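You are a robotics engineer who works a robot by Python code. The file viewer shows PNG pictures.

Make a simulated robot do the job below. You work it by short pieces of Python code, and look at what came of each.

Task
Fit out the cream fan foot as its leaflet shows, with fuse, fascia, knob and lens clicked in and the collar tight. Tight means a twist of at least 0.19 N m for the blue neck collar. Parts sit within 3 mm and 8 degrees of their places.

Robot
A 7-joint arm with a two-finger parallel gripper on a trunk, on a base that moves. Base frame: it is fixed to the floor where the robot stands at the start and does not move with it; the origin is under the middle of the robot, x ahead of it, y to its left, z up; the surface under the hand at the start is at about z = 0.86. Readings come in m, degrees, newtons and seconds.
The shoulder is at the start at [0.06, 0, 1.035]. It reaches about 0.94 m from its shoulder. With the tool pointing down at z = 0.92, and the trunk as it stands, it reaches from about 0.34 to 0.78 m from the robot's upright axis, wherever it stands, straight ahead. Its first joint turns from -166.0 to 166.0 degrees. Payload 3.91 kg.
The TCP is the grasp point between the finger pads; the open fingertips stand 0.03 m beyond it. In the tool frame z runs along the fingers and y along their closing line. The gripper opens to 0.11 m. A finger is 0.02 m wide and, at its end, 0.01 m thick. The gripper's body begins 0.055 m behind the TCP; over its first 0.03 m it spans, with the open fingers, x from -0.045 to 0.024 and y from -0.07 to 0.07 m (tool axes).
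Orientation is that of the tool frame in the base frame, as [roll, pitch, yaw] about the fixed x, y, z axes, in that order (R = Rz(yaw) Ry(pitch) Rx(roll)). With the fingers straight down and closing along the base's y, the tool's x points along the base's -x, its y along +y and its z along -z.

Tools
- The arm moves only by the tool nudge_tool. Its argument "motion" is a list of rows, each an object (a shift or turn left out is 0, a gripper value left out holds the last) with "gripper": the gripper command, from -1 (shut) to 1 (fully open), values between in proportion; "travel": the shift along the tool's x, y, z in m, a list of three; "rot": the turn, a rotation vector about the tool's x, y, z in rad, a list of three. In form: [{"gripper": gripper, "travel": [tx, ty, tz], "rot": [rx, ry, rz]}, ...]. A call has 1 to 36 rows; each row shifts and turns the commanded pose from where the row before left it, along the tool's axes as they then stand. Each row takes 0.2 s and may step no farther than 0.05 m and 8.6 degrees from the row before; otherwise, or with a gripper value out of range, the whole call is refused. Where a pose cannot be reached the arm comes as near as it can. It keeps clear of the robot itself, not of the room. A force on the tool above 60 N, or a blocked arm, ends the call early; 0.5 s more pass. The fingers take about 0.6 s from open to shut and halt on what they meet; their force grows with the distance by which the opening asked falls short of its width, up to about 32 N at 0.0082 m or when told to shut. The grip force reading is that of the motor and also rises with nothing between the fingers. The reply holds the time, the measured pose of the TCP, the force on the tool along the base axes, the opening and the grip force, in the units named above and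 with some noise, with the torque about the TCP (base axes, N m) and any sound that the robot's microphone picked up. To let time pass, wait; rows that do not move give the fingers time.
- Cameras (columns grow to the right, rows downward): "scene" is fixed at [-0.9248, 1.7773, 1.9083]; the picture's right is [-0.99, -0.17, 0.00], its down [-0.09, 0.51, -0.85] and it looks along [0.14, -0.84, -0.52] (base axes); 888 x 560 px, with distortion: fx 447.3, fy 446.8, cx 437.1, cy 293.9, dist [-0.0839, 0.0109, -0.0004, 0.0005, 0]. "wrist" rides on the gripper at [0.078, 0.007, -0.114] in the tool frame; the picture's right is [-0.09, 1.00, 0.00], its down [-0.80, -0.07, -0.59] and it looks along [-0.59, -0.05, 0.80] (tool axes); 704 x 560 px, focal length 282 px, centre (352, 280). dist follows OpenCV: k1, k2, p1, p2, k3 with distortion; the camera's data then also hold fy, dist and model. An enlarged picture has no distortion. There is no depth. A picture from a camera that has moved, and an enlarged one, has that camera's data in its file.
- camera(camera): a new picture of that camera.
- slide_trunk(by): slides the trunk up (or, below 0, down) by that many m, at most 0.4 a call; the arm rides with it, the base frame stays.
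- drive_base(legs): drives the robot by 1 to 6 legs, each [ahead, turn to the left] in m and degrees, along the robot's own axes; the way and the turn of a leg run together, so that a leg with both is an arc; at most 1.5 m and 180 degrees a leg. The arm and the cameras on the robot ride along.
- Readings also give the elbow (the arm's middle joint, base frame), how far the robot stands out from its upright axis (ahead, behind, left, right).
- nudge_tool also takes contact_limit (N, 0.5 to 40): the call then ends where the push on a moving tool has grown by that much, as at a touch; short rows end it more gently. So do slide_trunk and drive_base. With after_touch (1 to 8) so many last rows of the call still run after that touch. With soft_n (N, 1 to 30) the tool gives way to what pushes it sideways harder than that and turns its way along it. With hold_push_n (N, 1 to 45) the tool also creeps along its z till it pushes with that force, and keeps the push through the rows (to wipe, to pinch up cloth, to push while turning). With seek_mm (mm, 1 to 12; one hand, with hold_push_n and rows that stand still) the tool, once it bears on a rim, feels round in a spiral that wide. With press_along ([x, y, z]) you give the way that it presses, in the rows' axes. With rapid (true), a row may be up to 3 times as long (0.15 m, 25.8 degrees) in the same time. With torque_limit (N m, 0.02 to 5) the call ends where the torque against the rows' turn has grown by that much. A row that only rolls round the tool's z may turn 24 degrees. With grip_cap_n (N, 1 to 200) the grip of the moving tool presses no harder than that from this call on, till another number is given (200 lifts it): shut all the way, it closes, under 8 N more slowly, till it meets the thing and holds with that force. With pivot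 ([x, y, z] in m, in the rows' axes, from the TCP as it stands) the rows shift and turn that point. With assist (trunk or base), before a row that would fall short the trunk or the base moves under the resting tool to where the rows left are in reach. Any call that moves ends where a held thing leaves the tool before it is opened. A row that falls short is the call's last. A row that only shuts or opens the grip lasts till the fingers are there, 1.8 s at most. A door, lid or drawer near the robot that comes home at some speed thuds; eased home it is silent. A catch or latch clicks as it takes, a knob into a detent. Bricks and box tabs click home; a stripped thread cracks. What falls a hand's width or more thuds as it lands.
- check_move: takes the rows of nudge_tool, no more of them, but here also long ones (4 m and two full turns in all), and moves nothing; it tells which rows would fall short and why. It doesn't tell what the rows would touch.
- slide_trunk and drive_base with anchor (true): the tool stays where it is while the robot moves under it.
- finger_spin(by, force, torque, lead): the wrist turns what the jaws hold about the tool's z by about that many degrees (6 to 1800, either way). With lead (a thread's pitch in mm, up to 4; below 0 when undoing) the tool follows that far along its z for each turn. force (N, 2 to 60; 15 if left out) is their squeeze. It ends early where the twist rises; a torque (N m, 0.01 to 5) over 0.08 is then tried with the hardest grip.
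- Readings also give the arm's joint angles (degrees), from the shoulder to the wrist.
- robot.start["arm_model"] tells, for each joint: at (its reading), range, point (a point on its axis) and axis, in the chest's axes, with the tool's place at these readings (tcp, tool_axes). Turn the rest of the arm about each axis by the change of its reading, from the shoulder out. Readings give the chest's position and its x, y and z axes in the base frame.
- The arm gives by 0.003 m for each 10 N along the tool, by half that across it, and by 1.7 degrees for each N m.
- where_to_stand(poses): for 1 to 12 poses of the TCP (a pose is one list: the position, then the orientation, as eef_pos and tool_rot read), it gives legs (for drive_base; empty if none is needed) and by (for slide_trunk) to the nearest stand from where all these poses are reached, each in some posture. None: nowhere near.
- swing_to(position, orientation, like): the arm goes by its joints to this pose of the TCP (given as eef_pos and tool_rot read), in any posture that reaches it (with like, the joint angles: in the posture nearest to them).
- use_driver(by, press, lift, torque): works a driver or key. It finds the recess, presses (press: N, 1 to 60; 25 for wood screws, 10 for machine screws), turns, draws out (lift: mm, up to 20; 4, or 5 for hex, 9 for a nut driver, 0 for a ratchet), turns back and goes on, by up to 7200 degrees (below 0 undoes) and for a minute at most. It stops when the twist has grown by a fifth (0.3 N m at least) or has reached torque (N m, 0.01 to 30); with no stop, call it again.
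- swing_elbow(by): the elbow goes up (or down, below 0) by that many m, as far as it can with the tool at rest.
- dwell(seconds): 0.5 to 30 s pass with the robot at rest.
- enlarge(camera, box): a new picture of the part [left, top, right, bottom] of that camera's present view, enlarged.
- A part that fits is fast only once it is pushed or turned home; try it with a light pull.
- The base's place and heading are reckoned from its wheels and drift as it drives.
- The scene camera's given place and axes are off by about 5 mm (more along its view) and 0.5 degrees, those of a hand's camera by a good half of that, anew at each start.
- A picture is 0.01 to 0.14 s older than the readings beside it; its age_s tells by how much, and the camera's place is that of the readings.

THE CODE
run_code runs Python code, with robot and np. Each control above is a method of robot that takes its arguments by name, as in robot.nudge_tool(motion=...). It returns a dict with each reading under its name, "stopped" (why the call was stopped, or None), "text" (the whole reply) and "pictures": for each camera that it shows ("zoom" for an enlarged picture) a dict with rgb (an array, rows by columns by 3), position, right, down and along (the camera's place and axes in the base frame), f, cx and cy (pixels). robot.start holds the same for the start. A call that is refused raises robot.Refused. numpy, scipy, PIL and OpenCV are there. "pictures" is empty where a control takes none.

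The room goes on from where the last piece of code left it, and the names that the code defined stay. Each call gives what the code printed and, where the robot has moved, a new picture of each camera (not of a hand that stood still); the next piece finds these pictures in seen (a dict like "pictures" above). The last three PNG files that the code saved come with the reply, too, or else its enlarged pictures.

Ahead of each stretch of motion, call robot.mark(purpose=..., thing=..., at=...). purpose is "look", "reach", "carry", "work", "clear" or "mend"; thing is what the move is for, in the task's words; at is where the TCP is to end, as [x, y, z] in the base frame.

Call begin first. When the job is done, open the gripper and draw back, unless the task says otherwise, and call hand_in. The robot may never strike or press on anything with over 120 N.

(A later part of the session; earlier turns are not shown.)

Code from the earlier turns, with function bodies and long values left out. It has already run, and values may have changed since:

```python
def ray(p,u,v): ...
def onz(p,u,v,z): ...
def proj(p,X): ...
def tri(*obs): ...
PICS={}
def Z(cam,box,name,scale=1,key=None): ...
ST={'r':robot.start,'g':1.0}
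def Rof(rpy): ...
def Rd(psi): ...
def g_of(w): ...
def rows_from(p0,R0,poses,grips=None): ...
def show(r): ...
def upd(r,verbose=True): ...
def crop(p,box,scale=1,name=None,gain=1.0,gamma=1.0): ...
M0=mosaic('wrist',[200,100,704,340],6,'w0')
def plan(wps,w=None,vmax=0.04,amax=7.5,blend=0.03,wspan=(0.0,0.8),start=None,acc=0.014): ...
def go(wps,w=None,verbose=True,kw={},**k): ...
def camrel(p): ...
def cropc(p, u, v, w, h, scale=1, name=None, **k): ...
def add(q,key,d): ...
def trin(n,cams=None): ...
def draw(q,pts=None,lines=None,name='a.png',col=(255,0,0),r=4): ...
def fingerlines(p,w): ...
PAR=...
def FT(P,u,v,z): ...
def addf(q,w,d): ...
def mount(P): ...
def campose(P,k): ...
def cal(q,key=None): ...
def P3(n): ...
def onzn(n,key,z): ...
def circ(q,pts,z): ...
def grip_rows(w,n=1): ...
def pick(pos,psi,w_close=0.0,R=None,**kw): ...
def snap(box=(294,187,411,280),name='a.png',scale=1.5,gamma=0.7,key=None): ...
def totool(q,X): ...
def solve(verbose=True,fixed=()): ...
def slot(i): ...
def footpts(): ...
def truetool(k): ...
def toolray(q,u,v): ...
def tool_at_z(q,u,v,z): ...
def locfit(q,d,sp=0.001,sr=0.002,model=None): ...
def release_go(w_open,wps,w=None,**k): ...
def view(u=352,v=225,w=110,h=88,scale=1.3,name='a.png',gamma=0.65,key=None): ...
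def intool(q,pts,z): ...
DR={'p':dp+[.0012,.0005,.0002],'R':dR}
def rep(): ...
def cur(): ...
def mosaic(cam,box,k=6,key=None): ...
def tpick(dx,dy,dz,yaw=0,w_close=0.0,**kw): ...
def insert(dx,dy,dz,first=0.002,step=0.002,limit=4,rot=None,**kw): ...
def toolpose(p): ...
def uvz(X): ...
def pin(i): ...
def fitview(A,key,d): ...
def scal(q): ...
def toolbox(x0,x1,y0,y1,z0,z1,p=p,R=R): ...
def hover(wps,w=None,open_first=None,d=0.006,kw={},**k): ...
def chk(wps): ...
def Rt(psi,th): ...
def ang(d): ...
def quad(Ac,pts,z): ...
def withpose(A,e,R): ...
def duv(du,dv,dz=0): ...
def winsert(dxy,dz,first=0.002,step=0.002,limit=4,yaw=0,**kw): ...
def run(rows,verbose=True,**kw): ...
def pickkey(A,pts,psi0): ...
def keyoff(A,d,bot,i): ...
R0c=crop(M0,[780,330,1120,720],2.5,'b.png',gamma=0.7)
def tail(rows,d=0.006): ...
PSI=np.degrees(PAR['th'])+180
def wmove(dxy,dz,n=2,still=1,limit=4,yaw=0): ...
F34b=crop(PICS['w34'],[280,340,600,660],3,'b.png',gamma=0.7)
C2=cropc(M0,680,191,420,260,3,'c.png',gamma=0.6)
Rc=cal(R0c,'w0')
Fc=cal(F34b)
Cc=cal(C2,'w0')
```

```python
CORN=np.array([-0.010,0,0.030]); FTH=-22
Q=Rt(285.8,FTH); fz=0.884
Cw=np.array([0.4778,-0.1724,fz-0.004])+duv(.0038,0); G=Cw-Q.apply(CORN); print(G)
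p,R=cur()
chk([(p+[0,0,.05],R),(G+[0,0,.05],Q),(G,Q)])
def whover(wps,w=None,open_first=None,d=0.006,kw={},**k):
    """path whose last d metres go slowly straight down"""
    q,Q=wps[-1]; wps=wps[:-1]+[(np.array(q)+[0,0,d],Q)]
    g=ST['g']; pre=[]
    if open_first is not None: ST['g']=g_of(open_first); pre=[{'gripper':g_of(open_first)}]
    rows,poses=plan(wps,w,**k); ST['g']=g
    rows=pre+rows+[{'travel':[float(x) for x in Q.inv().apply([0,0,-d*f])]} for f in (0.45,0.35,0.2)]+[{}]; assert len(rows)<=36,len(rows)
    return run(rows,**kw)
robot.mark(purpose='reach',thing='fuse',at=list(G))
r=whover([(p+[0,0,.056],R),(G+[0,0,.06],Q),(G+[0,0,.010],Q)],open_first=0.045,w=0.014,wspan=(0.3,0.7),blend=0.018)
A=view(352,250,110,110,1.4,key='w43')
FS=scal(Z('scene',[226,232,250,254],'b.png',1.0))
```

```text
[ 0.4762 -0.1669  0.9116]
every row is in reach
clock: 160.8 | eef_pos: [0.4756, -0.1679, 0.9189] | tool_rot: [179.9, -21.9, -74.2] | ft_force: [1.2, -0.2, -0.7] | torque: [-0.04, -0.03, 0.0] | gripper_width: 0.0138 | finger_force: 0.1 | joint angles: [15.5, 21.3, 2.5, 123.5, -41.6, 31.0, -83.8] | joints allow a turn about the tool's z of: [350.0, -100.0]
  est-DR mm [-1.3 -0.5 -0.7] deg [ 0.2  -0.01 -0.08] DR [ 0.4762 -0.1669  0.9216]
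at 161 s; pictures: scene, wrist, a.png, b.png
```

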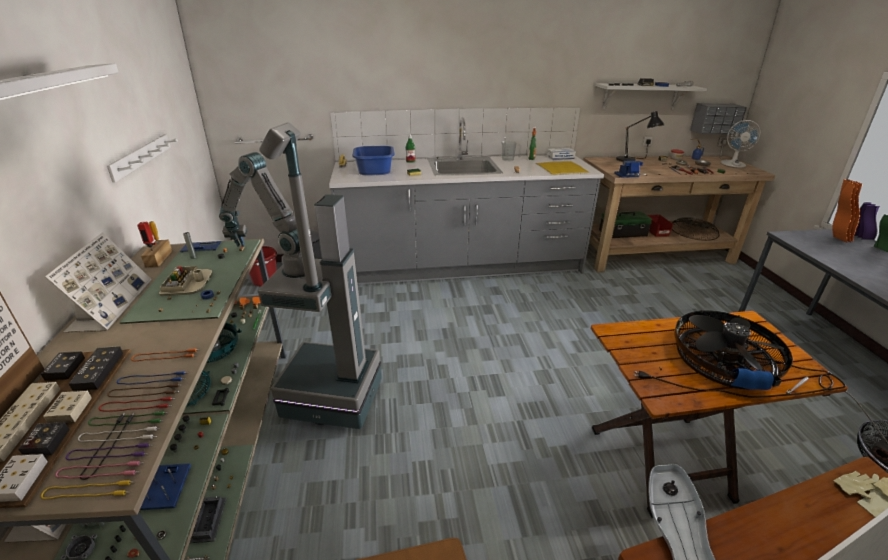

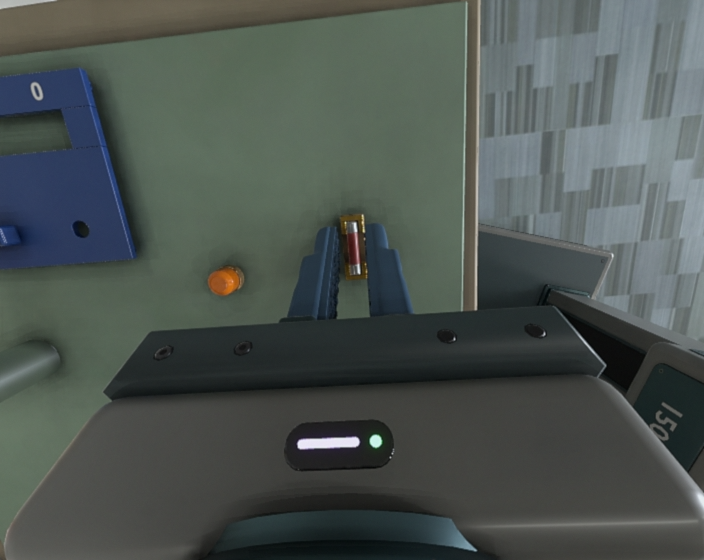

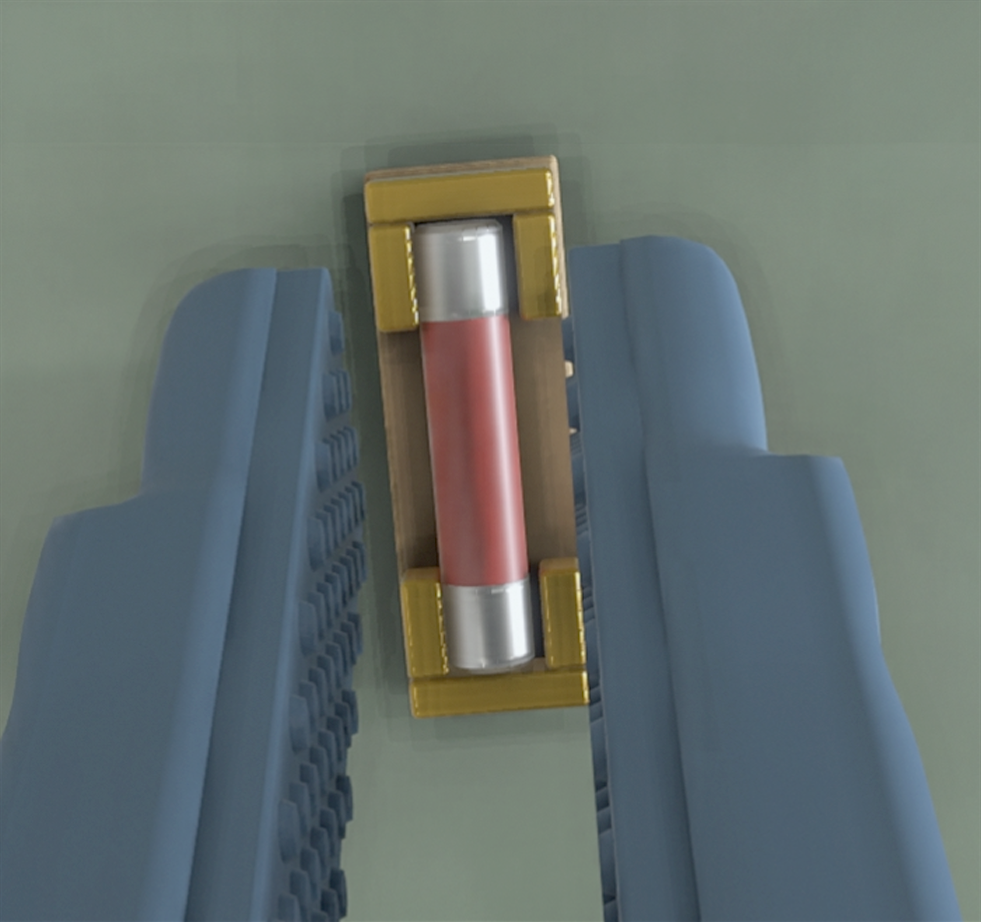

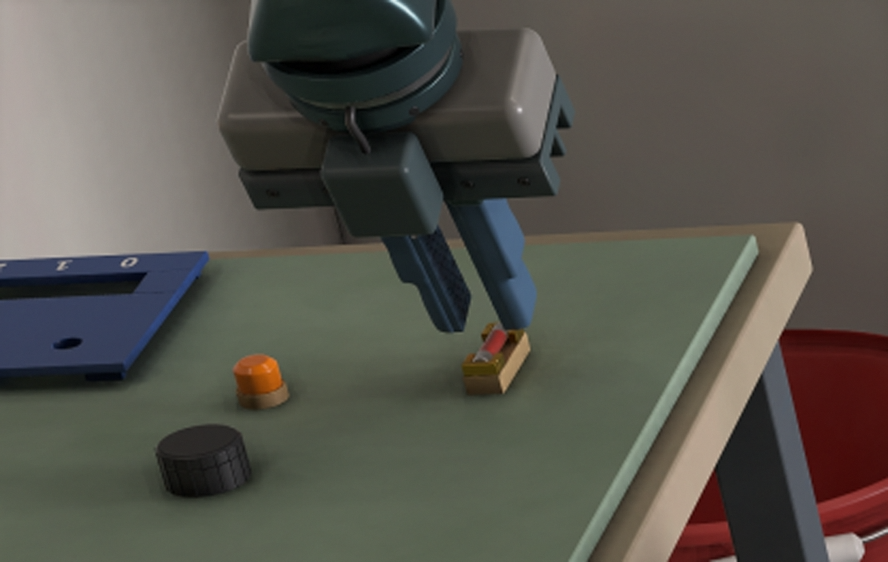

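```python
Ac=cal(A)
for z in [.882,.883,.884,.885,.886]: print(z,quad(Ac,[(365,183),(552,168),(589,706),(412,718)],z))
print('foot clip',(PAR['fu1']-PAR['fu0'])*1000,(PAR['fv1']-PAR['fv0'])*1000)
p,R=cur(); Cn=p+R.apply(CORN); print('corner',uvz(Cn))
print('fuse',[uvz(onz(Ac,u,v,.882)) for u,v in [(458,221),(494,671),(420,321),(509,316),(441,585),(528,578)]])
print('gap',[uvz(onz(Ac,u,v,.884)) for u,v in [(400,331),(541,317),(422,583),(561,573)]])
add(A,'w43',dict(mc1=(365,183),mc2=(552,168),mc3=(589,706),mc4=(412,718)))
add(R0c,'w0',dict(mc1=(247,437),mc2=(193,297),mc3=(595,140),mc4=(647,284)))
add(F34b,'w34',dict(mc4=(160,937)))
FA43=view(75,170,150,220,0.8,name='b.png',key='w43f')
L43=view(226,282,60,50,1.0,name='c.png',key='w43l')
solve(False); print([P3(f'mc{i}') for i in (1,2,3,4)],truetool('w43')[0]-p)
```

```text
0.882 (array([ 0.4772, -0.1722,  0.882 ]), [13.24, 39.17, 13.24, 39.16], [15.7, 15.8, 15.7, 15.8])
0.883 (array([ 0.4772, -0.1724,  0.883 ]), [13.16, 38.94, 13.16, 38.93], [15.7, 15.8, 15.7, 15.8])
0.884 (array([ 0.4772, -0.1725,  0.884 ]), [13.08, 38.71, 13.09, 38.7], [15.7, 15.8, 15.7, 15.8])
0.885 (array([ 0.4772, -0.1726,  0.885 ]), [13.01, 38.49, 13.01, 38.47], [15.7, 15.8, 15.7, 15.8])
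0.886 (array([ 0.4772, -0.1728,  0.886 ]), [12.93, 38.26, 12.93, 38.25], [15.7, 15.8, 15.7, 15.8])
foot clip 38.25410422769907 12.818922992363271
corner [-268.6 -223.7  890. ]
fuse [array([-288.5, -224. ,  882. ]), array([-255.6, -224. ,  882. ]), array([-281.7, -220.7,  882. ]), array([-281.6, -227.1,  882. ]), array([-262.4, -220.6,  882. ]), array([-262.5, -227. ,  882. ])]
gap [array([-281.3, -219.4,  884. ]), array([-281.5, -229.4,  884. ]), array([-263.1, -219.3,  884. ]), array([-263. , -229.5,  884. ])]
rms 0.86 worst [('fFL', 'w23', np.float64(3.3)), ('k1FL', 'w14', np.float64(2.9)), ('pin0', 'w4', np.float64(2.8)), ('k0FL', 'w12', np.float64(2.6)), ('fasc1', 'w0', np.float64(2.5)), ('spd', 'w0', np.float64(2.4))] fing [-0.1 -0.4 -0.2  1.2 -0.2 -0.8 -0.2 -1.  -0.2  1.5 -0.  -1.4  0.2  0.3 -0.   0.7]
[array([ 0.4891, -0.1893,  0.8831]), array([ 0.4765, -0.1928,  0.8827]), array([ 0.4659, -0.1558,  0.8843]), array([ 0.4786, -0.152 ,  0.8829])] [ 0.0003 -0.     -0.0001]
at 161 s; pictures: b.png, c.png
```

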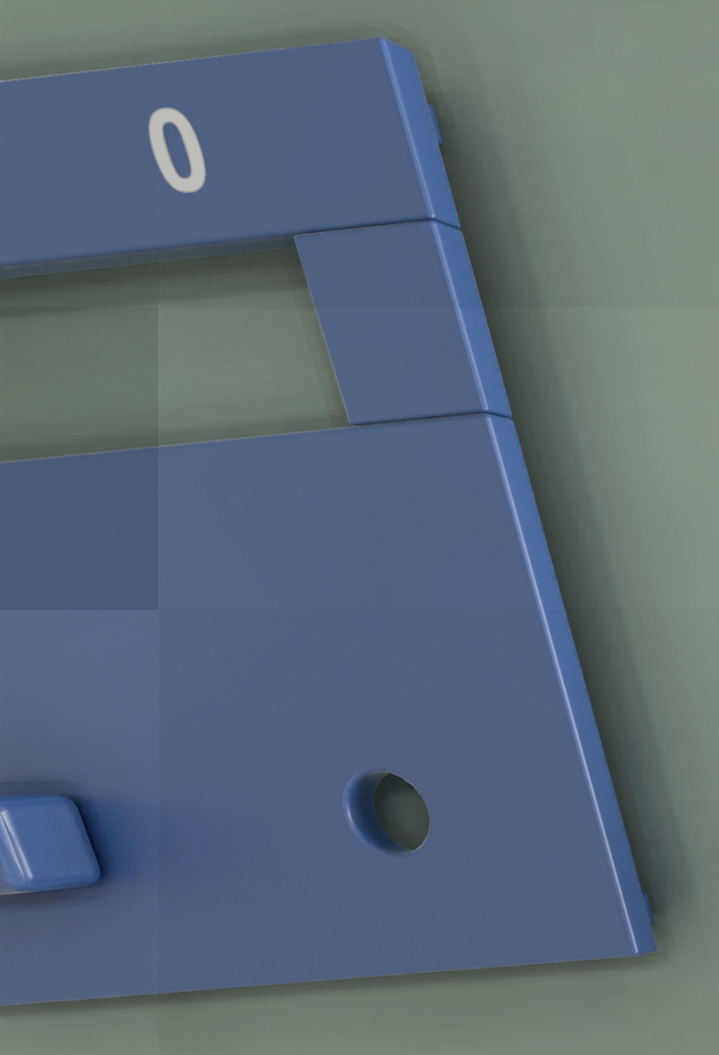

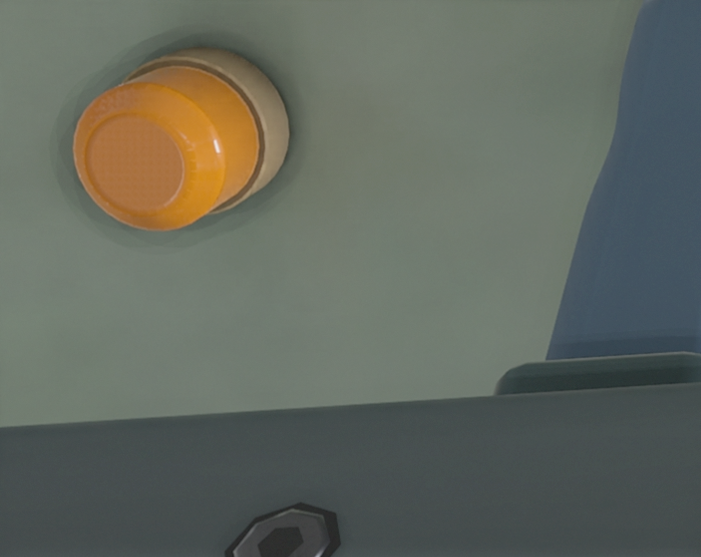

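```python
add(FA43,'w43f',dict(fhole=(386,812),fasc1=(637,953),fasc2=(383,38)))
add(L43,'w43l',dict(lens=(135,162)))
p,R=cur(); q=p+duv(0,-.0003)
zs=[.003,.0055,.0075,.009,.010,.011,.012,.013]
rows=rows_from(p,R,[(q-[0,0,z],R) for z in zs]); rows[0]['gripper']=g_of(0.0105)
r=run(rows+[{}],contact_limit=2); print('down',p[2]-cur()[0][2])
A=view(352,250,110,110,1.4,key='w44')
```

```text
clock: 163.1 | eef_pos: [0.4758, -0.1681, 0.9075] | tool_rot: [179.9, -21.9, -74.2] | ft_force: [0.0, 0.2, -0.4] | torque: [0.02, -0.05, -0.03] | gripper_width: 0.0099 | finger_force: 0.1 | joint angles: [14.7, 22.6, 1.6, 123.9, -43.2, 29.5, -81.9] | joints allow a turn about the tool's z of: [350.0, -100.0] | stopped in row 9: the force on the tool changed by as much as was asked; the commanded pose now lies on the row's line, as far along as the tool got
  DR z from reading
  est-DR mm [-0.2 -0.4  0.1] deg [ 0.15  0.08 -0.07] DR [ 0.4759 -0.1668  0.9089]
down 0.012660025296973076
at 163 s; pictures: scene, wrist, a.png
```

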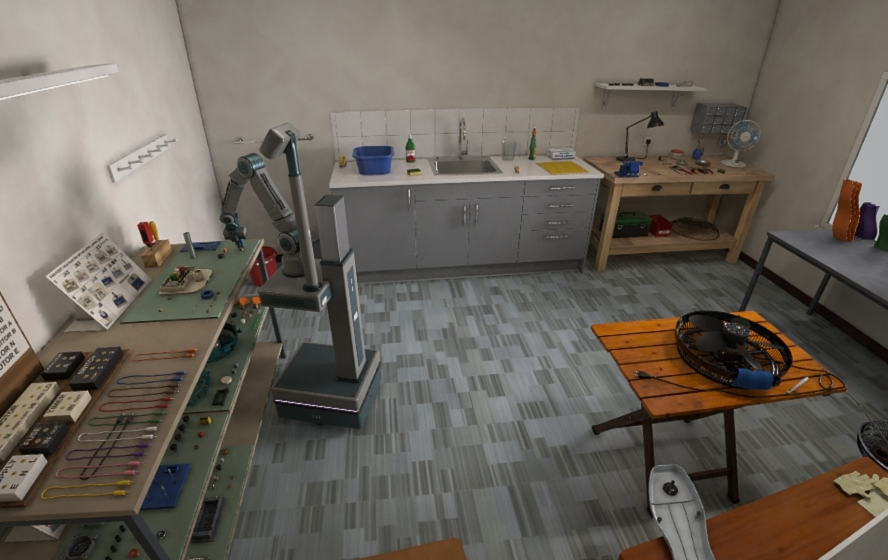

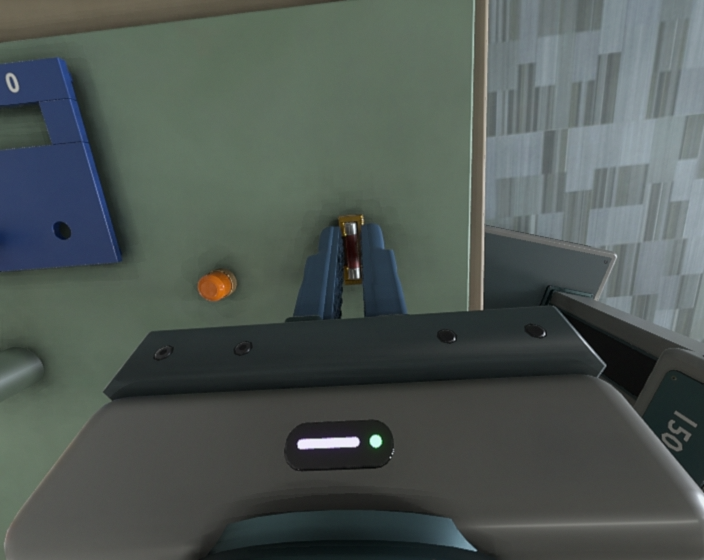

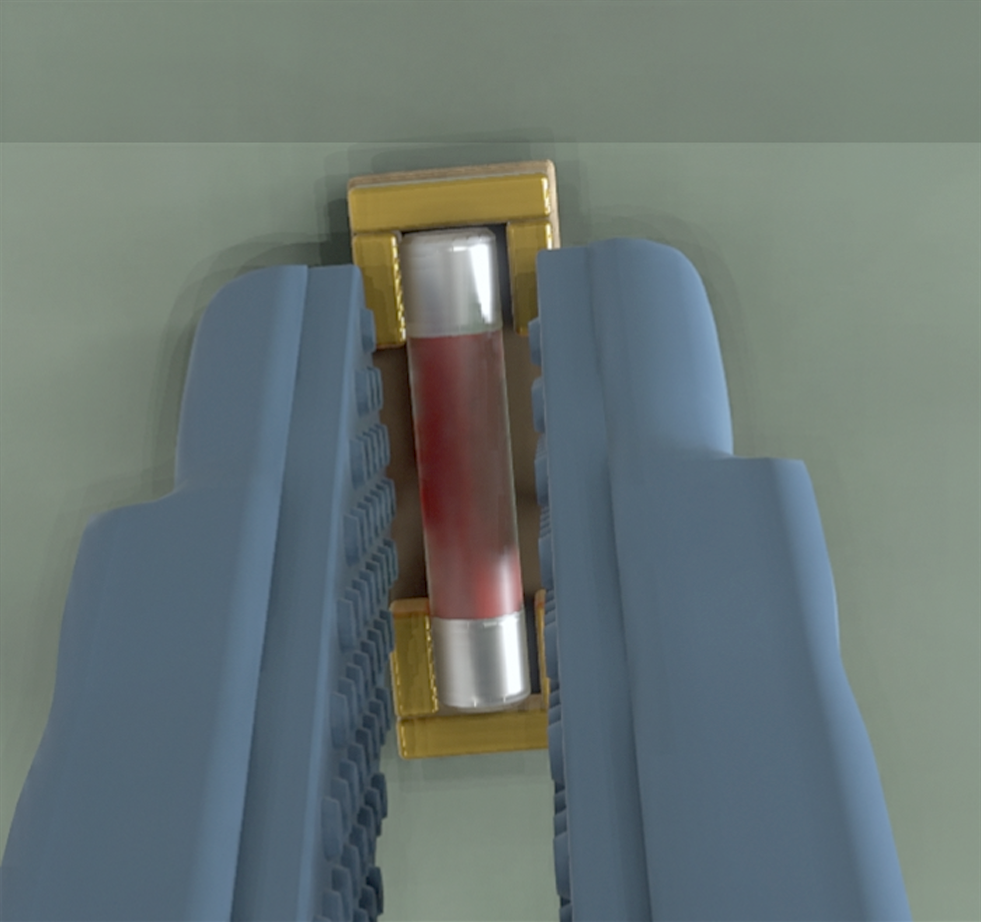

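```python
p,R=cur(); rows=rows_from(p,R,[(p+duv(0,.0002,.0008),R)])
r=run(rows+[{},{'gripper':g_of(0.001)}])
A=view(352,250,110,110,1.4,key='w45')
```

```text
clock: 164.0 | eef_pos: [0.4754, -0.1677, 0.9094] | tool_rot: [179.9, -21.9, -74.2] | ft_force: [0.1, 0.8, -0.3] | mean force: [0.18, 0.13, -0.14] | torque: [-0.01, 0.0, -0.01] | gripper_width: 0.0048 | finger_force: 32.4 | joint angles: [14.8, 22.5, 1.6, 123.9, -43.0, 29.6, -82.0] | joints allow a turn about the tool's z of: [350.0, -100.0]
  est-DR mm [-0.8 -0.   0.7] deg [ 0.12 -0.03 -0.03] DR [ 0.4761 -0.1667  0.9097]
at 164 s; pictures: scene, wrist, a.png
```

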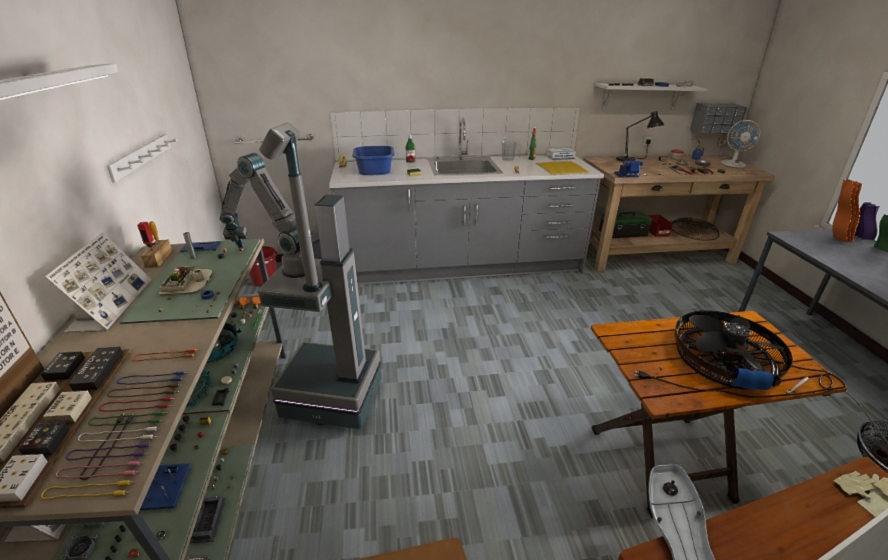

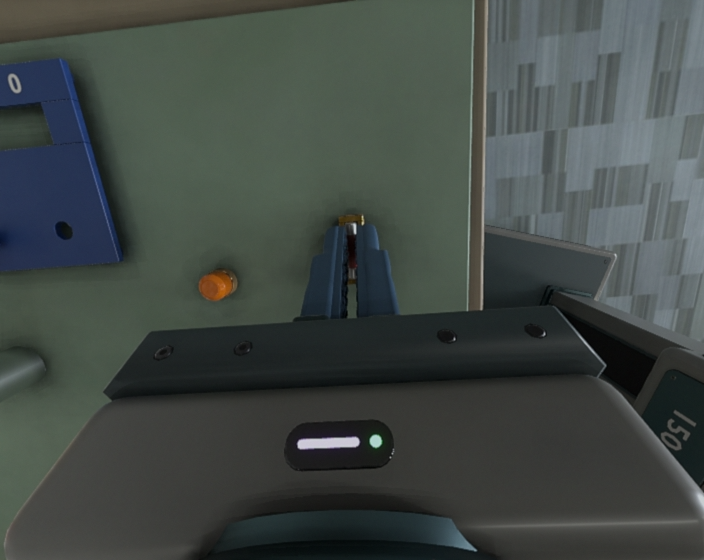

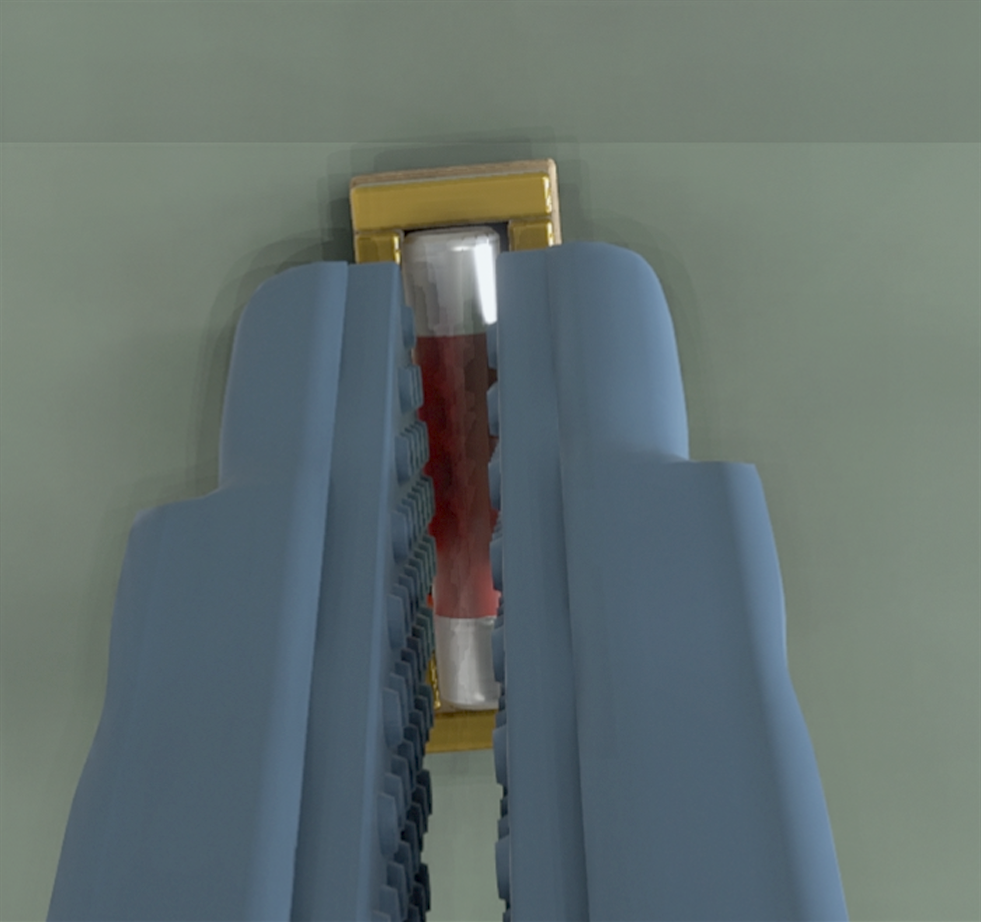

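```python
REF45=A
p,R=cur(); zc=(p+R.apply(CORN))[2]+0.0042; Ac=cal(A)
nl,nr=onz(Ac,352,190,zc),onz(Ac,549,175,zc); fl=onz(Ac,465,752,zc); print(zc,uvz(nl),uvz(nr),uvz(fl))
fn,ff=onz(Ac,452,228,zc-.0018),onz(Ac,482,709,zc-.0018); print('fuse',uvz(fn),uvz(ff))
FB=R.inv().apply((fn+ff)/2-p); print(FB)
FU,FV=(PAR['fu0']+PAR['fu1'])/2,(PAR['fv0']+PAR['fv1'])/2
Q2=Rt(PSI,FTH); tgt=FT(PAR,FU,FV,PAR['zfu']+0.0032+0.003)-Q2.apply(FB); print(tgt)
robot.mark(purpose='carry',thing='fuse',at=list(tgt-[0,0,.008]))
r=run(rows_from(p,R,[(p+[0,0,z],R) for z in (.003,.007)]),contact_limit=12)
assert r['stopped'] is None and r['gripper_width']>0.004
p,R=cur()
r=whover([(p+[0,0,.052],R),([tgt[0],tgt[1],.972],Q2),(tgt,Q2)],blend=0.018)
A=view(340,225,170,176,1.2,key='w46')
```

```text
0.8823399747030269 [-291.5 -217.7  882.3] [-291.4 -230.7  882.3] [-252.8 -222.   882.3]
fuse [-288.4 -224.   880.5] [-255.3 -223.4  880.5]
[-0.0059 -0.0001  0.0291]
[0.5297 0.2657 0.9306]
clock: 164.9 | eef_pos: [0.4749, -0.1672, 0.9164] | tool_rot: [179.9, -21.9, -74.2] | ft_force: [1.0, -0.1, 0.0] | torque: [-0.03, 0.01, -0.01] | gripper_width: 0.0049 | finger_force: 32.0 | joint angles: [15.3, 21.6, 2.2, 123.7, -42.0, 30.6, -83.2] | joints allow a turn about the tool's z of: [350.0, -100.0]
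  est-DR mm [-0.7 -0.1  0.5] deg [ 0.08  0.07 -0.06] DR [ 0.4761 -0.1667  0.9167]
clock: 169.2 | eef_pos: [0.5289, 0.2639, 0.9315] | tool_rot: [179.9, -21.9, -74.2] | ft_force: [-0.5, -0.5, 0.2] | torque: [0.02, 0.04, 0.01] | gripper_width: 0.0049 | finger_force: 31.9 | joint angles: [-24.9, 39.3, 17.7, 90.4, -34.4, 65.9, -47.8] | joints allow a turn about the tool's z of: [290.0, -140.0]
  est-DR mm [-1.1 -0.8  2. ] deg [ 0.1   0.15 -0.17] DR [0.5297 0.2657 0.9306]
at 169 s; pictures: scene, wrist, a.png
```

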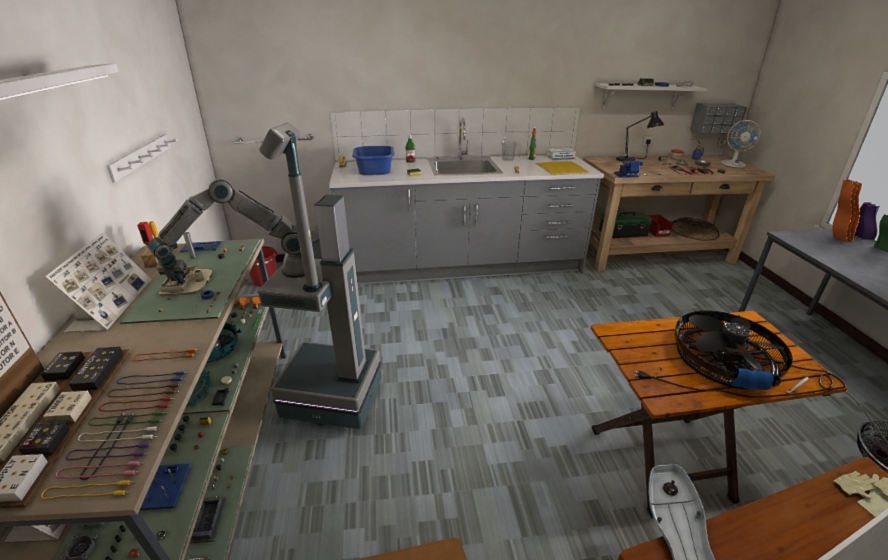

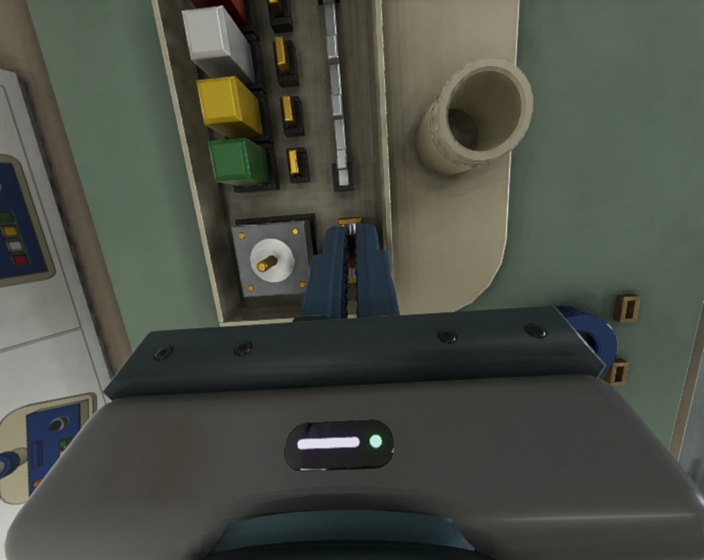

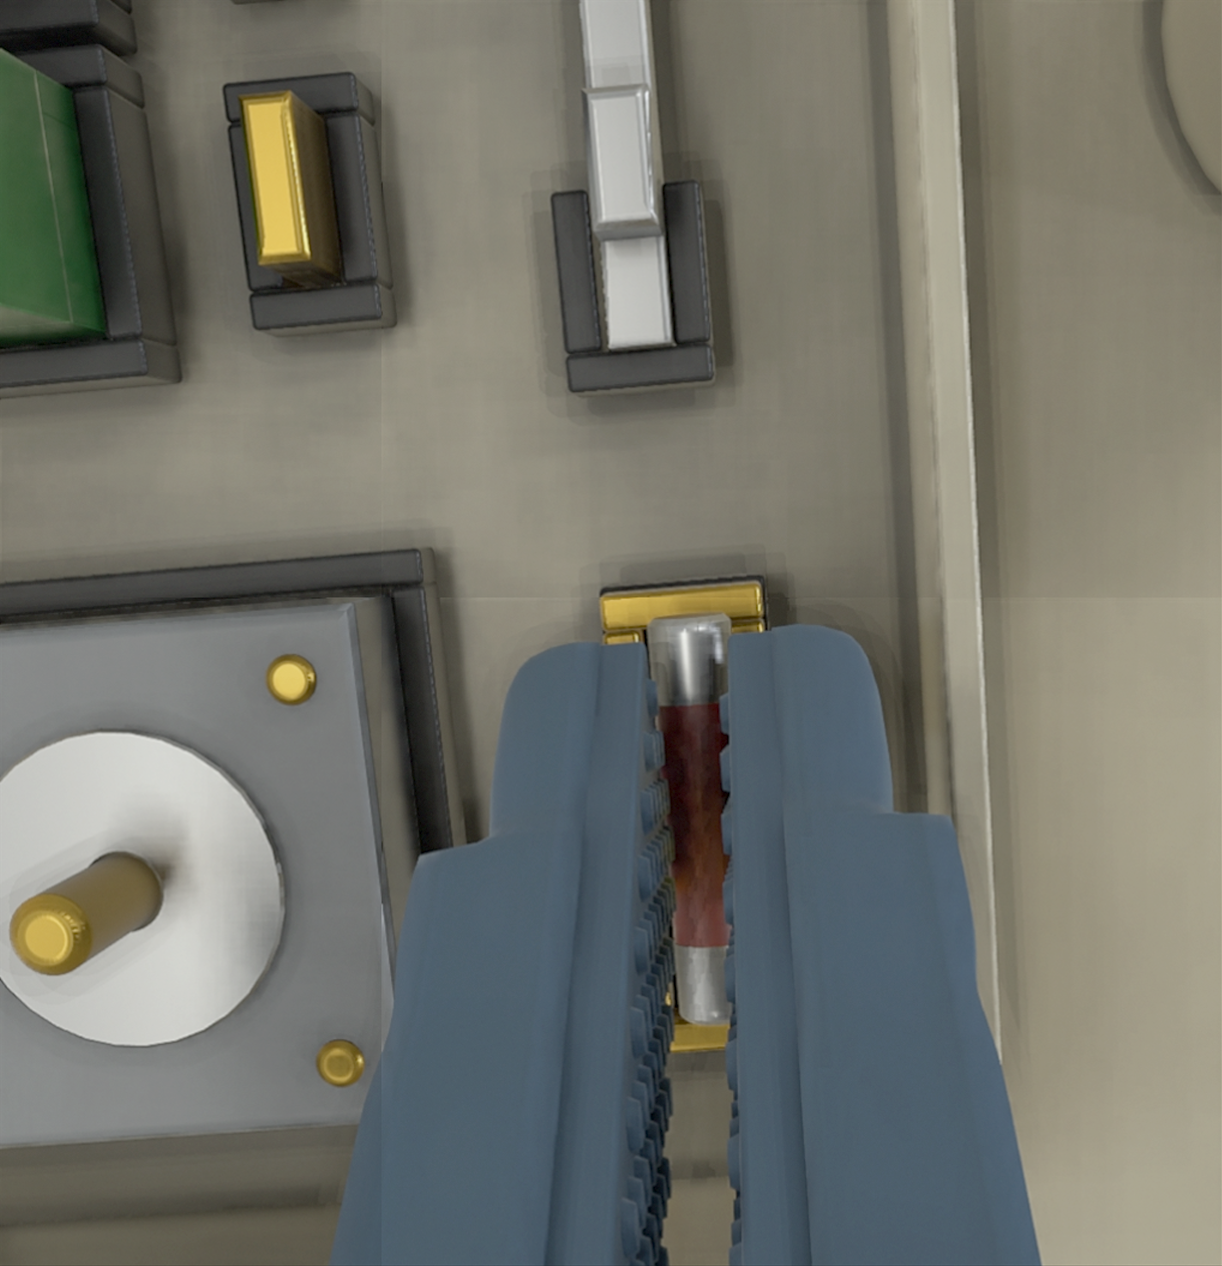

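```python
d46=dict(k3BR=(147,375),k3BL=(103,47),s3FL=(223,85),s3BL=(353,72),s3FR=(255,330),s3BR=(381,319),tBL=(419,548),fFL=(600,597),fBL=(761,584),bh2FR=(571,392),bh2BR=(714,380))
e,R=locfit(A,d46,np.array([0.002,0.002,0.002]),0.002); print(e,cur()[0],R.as_euler('xyz',degrees=True))
add(A,'w46',d46); PICS['w46']['DR']=(e,PICS['w46']['DR'][1])
Ac=withpose(A,e,R); zf_=(e+R.apply(FB))[2]; print('fuse axis z',zf_,'clip',PAR['zfu'],uvz(e+R.apply(FB)))
print('fuse',[uvz(onz(Ac,u,v,zf_)) for u,v in [(688,614),(710,1024),(649,630),(730,622)]])
print('clip',[uvz(onz(Ac,u,v,PAR['zfu'])) for u,v in [(600,597),(761,584),(700,1050)]],FU,FV)
for z in [.921,.922,.923]: print('shaft',uvz(onz(Ac,43,938,z)))
print('rivets',[uvz(onz(Ac,u,v,.9045)) for u,v in [(290,680),(339,1064)]])
SO46=view(478,115,130,125,1.0,name='b.png',key='w46s')
KE46=view(228,100,110,200,0.8,name='c.png',key='w46k')
```

```text
locfit shift [-0.4 -1.3  1.1 -0.2  0.   0.4] res [0.8 1.  0.7 0.9 0.7 0.8 1.1 0.3 1.2 0.3 0.9]
[0.5293 0.2644 0.9318] [0.5297 0.2657 0.9306] [179.9985 -22.0013 -74.0954]
fuse axis z 0.9026061257245866 clip 0.8952698064973349 [128.2 -54.4 902.6]
fuse [array([111.7, -54.5, 902.6]), array([144.6, -53.6, 902.6]), array([112.7, -51.4, 902.6]), array([112.5, -57.7, 902.6])]
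clip [array([110.1, -47.2, 895.3]), array([110.1, -60.3, 895.3]), array([148.7, -52.2, 895.3])] 0.1292853099542141 -0.053624074443617956
shaft [130.   -6.8 921. ]
shaft [129.9  -7.2 922. ]
shaft [129.7  -7.6 923. ]
rivets [array([114.2, -23.2, 904.5]), array([145.3, -23.2, 904.5])]
at 169 s; pictures: b.png, c.png
```

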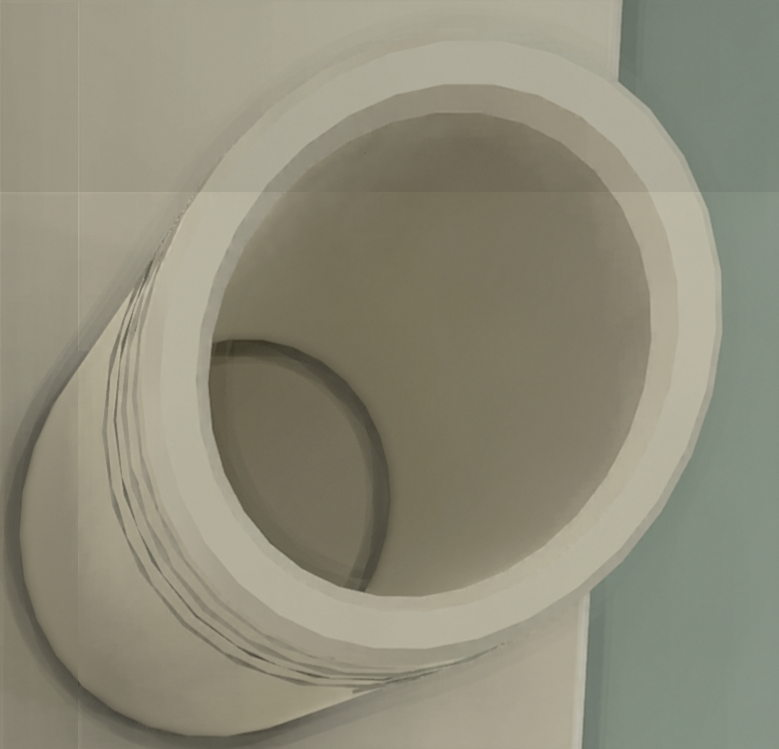

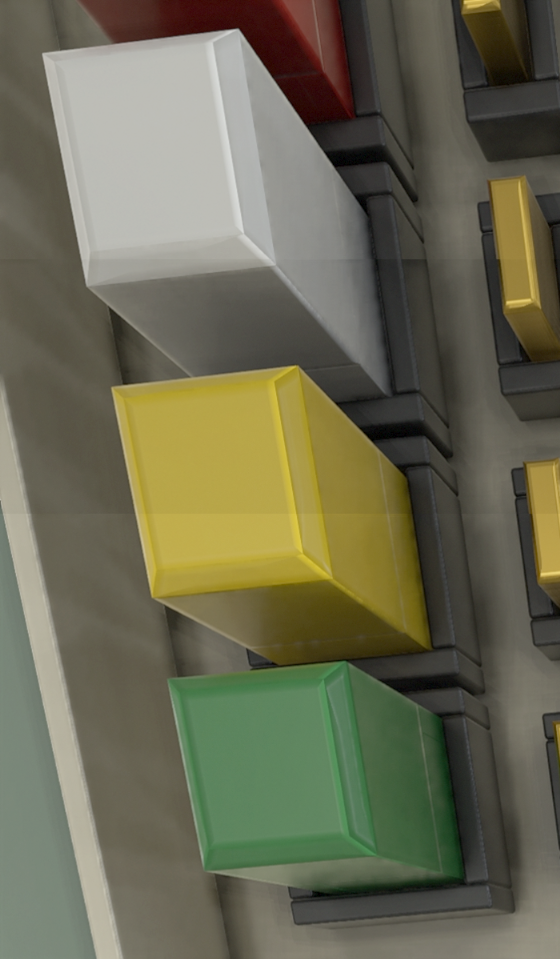

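```python
DR['p']=(DR['p']+e)/2
r=wmove(duv(.0011,.0007),0.0032)
A=view(352,250,110,110,1.4,key='w47')
```

```text
clock: 170.0 | eef_pos: [0.5281, 0.2654, 0.9261] | tool_rot: [179.9, -22.0, -74.3] | ft_force: [0.5, -0.3, 0.3] | torque: [0.03, 0.02, -0.04] | gripper_width: 0.0049 | finger_force: 32.3 | joint angles: [-25.1, 39.6, 17.6, 90.3, -34.5, 65.7, -47.6] | joints allow a turn about the tool's z of: [290.0, -140.0]
  est-DR mm [-1.2  0.1 -0.6] deg [ 0.15  0.06 -0.16] DR [0.5298 0.2663 0.928 ]
at 170 s; pictures: scene, wrist, a.png
```

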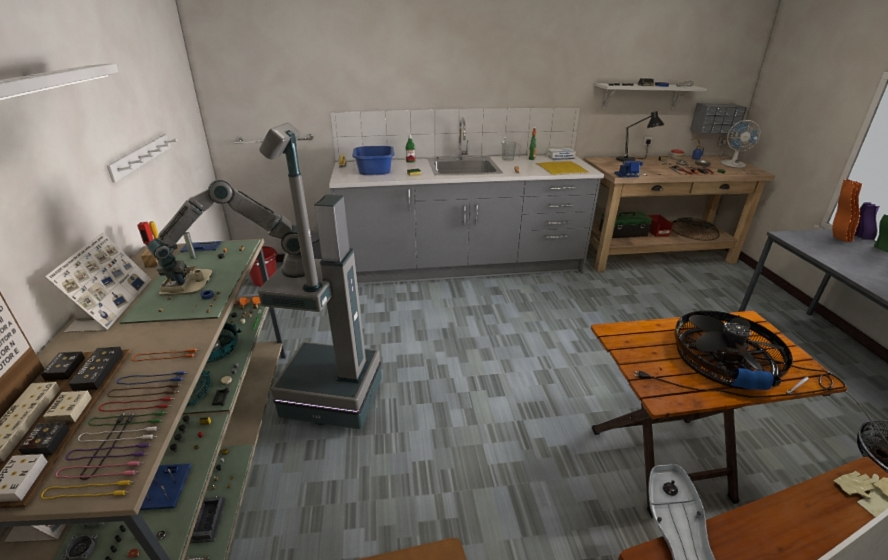

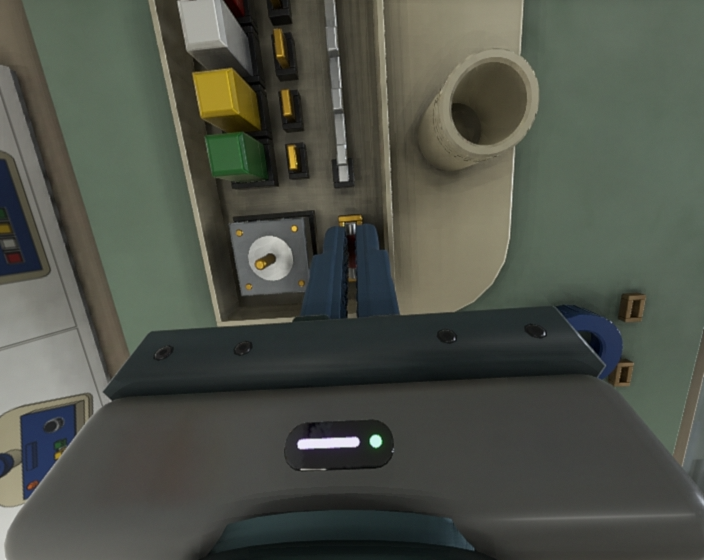

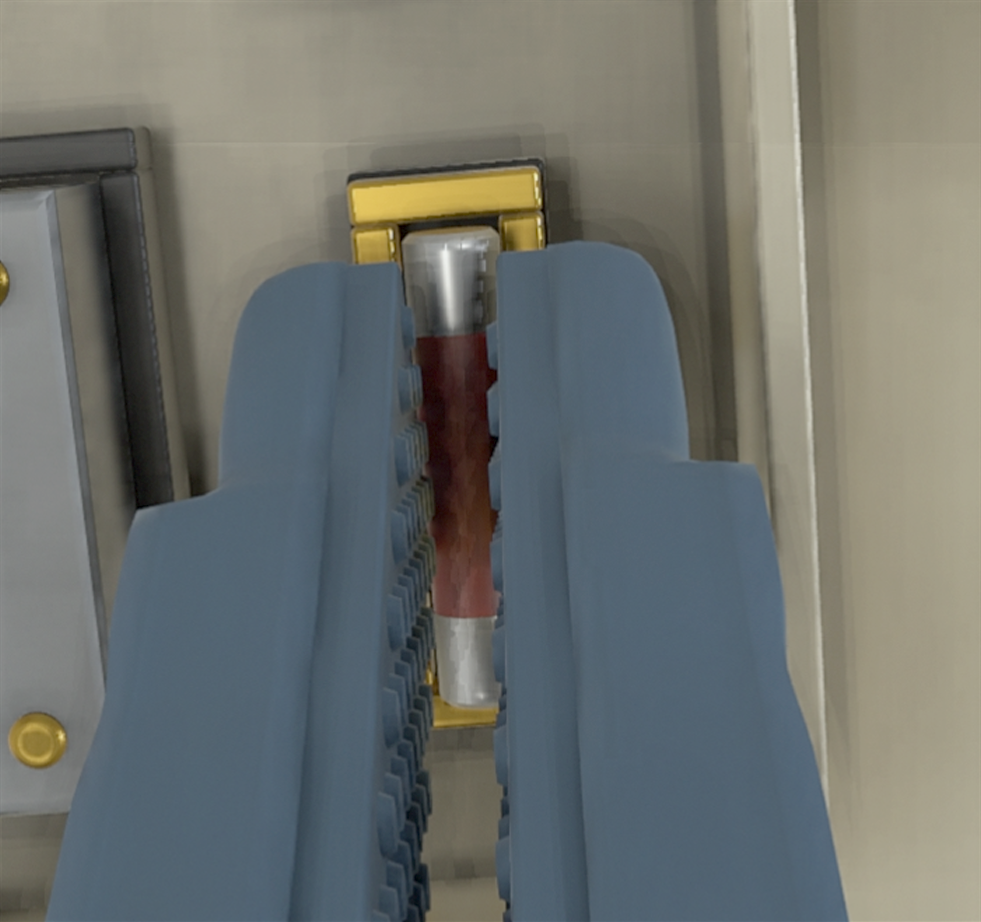

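```python
p,R=cur(); Ac=cal(A); zc=(p+R.apply(CORN))[2]+0.0042
ref=np.array([uvz(onz(Ac,u,v,zc)) for u,v in [(352,190),(549,175),(465,752)]]); print(ref)
for h in [.005,.006,.007]:
    now=np.array([uvz(onz(Ac,u,v,zc-h)) for u,v in [(348,183),(541,168),(465,726)]]); print(h,(now-ref)[:,:2].ravel())
```

```text
[[110.2 -47.3 900.6]
 [110.3 -60.3 900.6]
 [148.9 -51.7 900.6]]
0.005 [-0.3  0.6 -0.4  0.5 -0.5  0.2]
0.006 [-0.3  0.7 -0.3  0.5 -0.3  0.2]
0.007 [-0.3  0.8 -0.3  0.5  0.   0.3]
at 170 s; pictures: none, as the robot has not moved
```

```python
robot.mark(purpose='work',thing='fuse',at=list(cur()[0]-[0,0,.006]))
p,R=cur(); q=p+duv(-.00025,.0004)
poses=[(q,R),(q,R)]+[(q-[0,0,z],R) for z in (.0015,.003,.0045,.006,.007,.008,.009)]; poses+=[poses[-1]]*2
r=run(rows_from(p,R,poses))
A=view(352,250,110,110,1.4,key='w48')
```

```text
clock: 172.3 | eef_pos: [0.53, 0.2668, 0.922] | tool_rot: [179.8, -22.0, -74.3] | ft_force: [-2.6, -1.6, 6.4] | mean force: [-2.76, -1.22, 6.03] | torque: [-0.06, 0.08, 0.01] | gripper_width: 0.0049 | finger_force: 31.7 | joint angles: [-25.3, 40.4, 17.4, 90.2, -34.7, 65.3, -47.3] | joints allow a turn about the tool's z of: [290.0, -140.0] | heard: snap
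  est-DR mm [-0.3  0.1  3.1] deg [-0.    0.08 -0.29] DR [0.5303 0.2662 0.919 ]
at 172 s; pictures: scene, wrist, a.png
```

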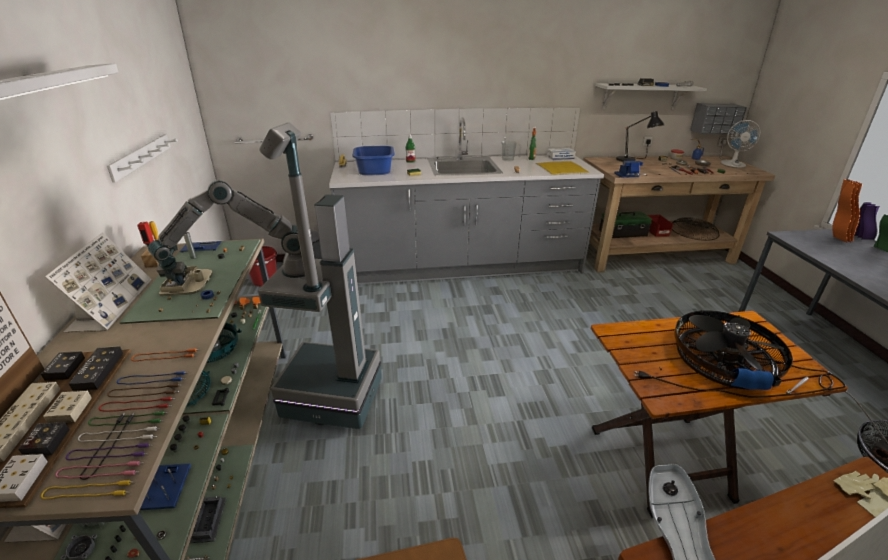

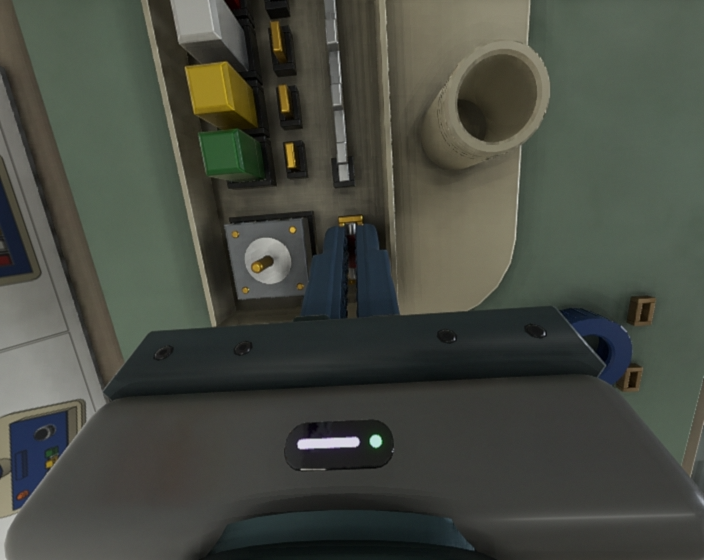

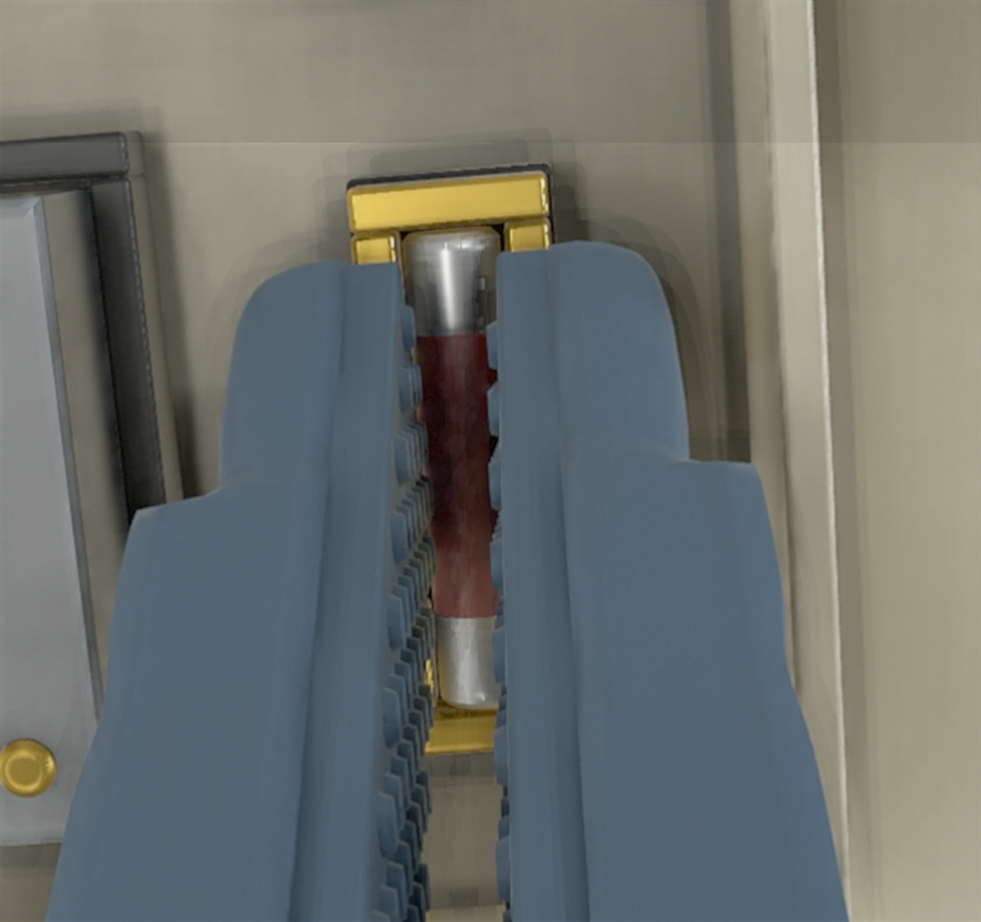

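```python
p,R=cur(); q=p+duv(0,-.0003)
robot.mark(purpose='work',thing='fuse',at=list(q+[0,0,.004]))
poses=[(q+[0,0,z],R) for z in (.002,.0033,.004)]; poses+=[poses[-1]]*3
r=run(rows_from(p,R,poses))
```

```text
clock: 173.6 | eef_pos: [0.53, 0.2668, 0.922] | tool_rot: [179.8, -22.0, -74.3] | ft_force: [-0.3, 0.7, -3.2] | mean force: [-0.54, -0.08, -2.63] | torque: [-0.07, 0.0, 0.01] | gripper_width: 0.0049 | finger_force: 32.1 | joint angles: [-25.2, 40.2, 17.4, 90.4, -34.7, 65.2, -47.2] | joints allow a turn about the tool's z of: [290.0, -140.0]
  est-DR mm [-0.1  0.1 -0.9] deg [ 0.05  0.08 -0.25] DR [0.53   0.2661 0.923 ]
at 174 s; pictures: scene, wrist
```

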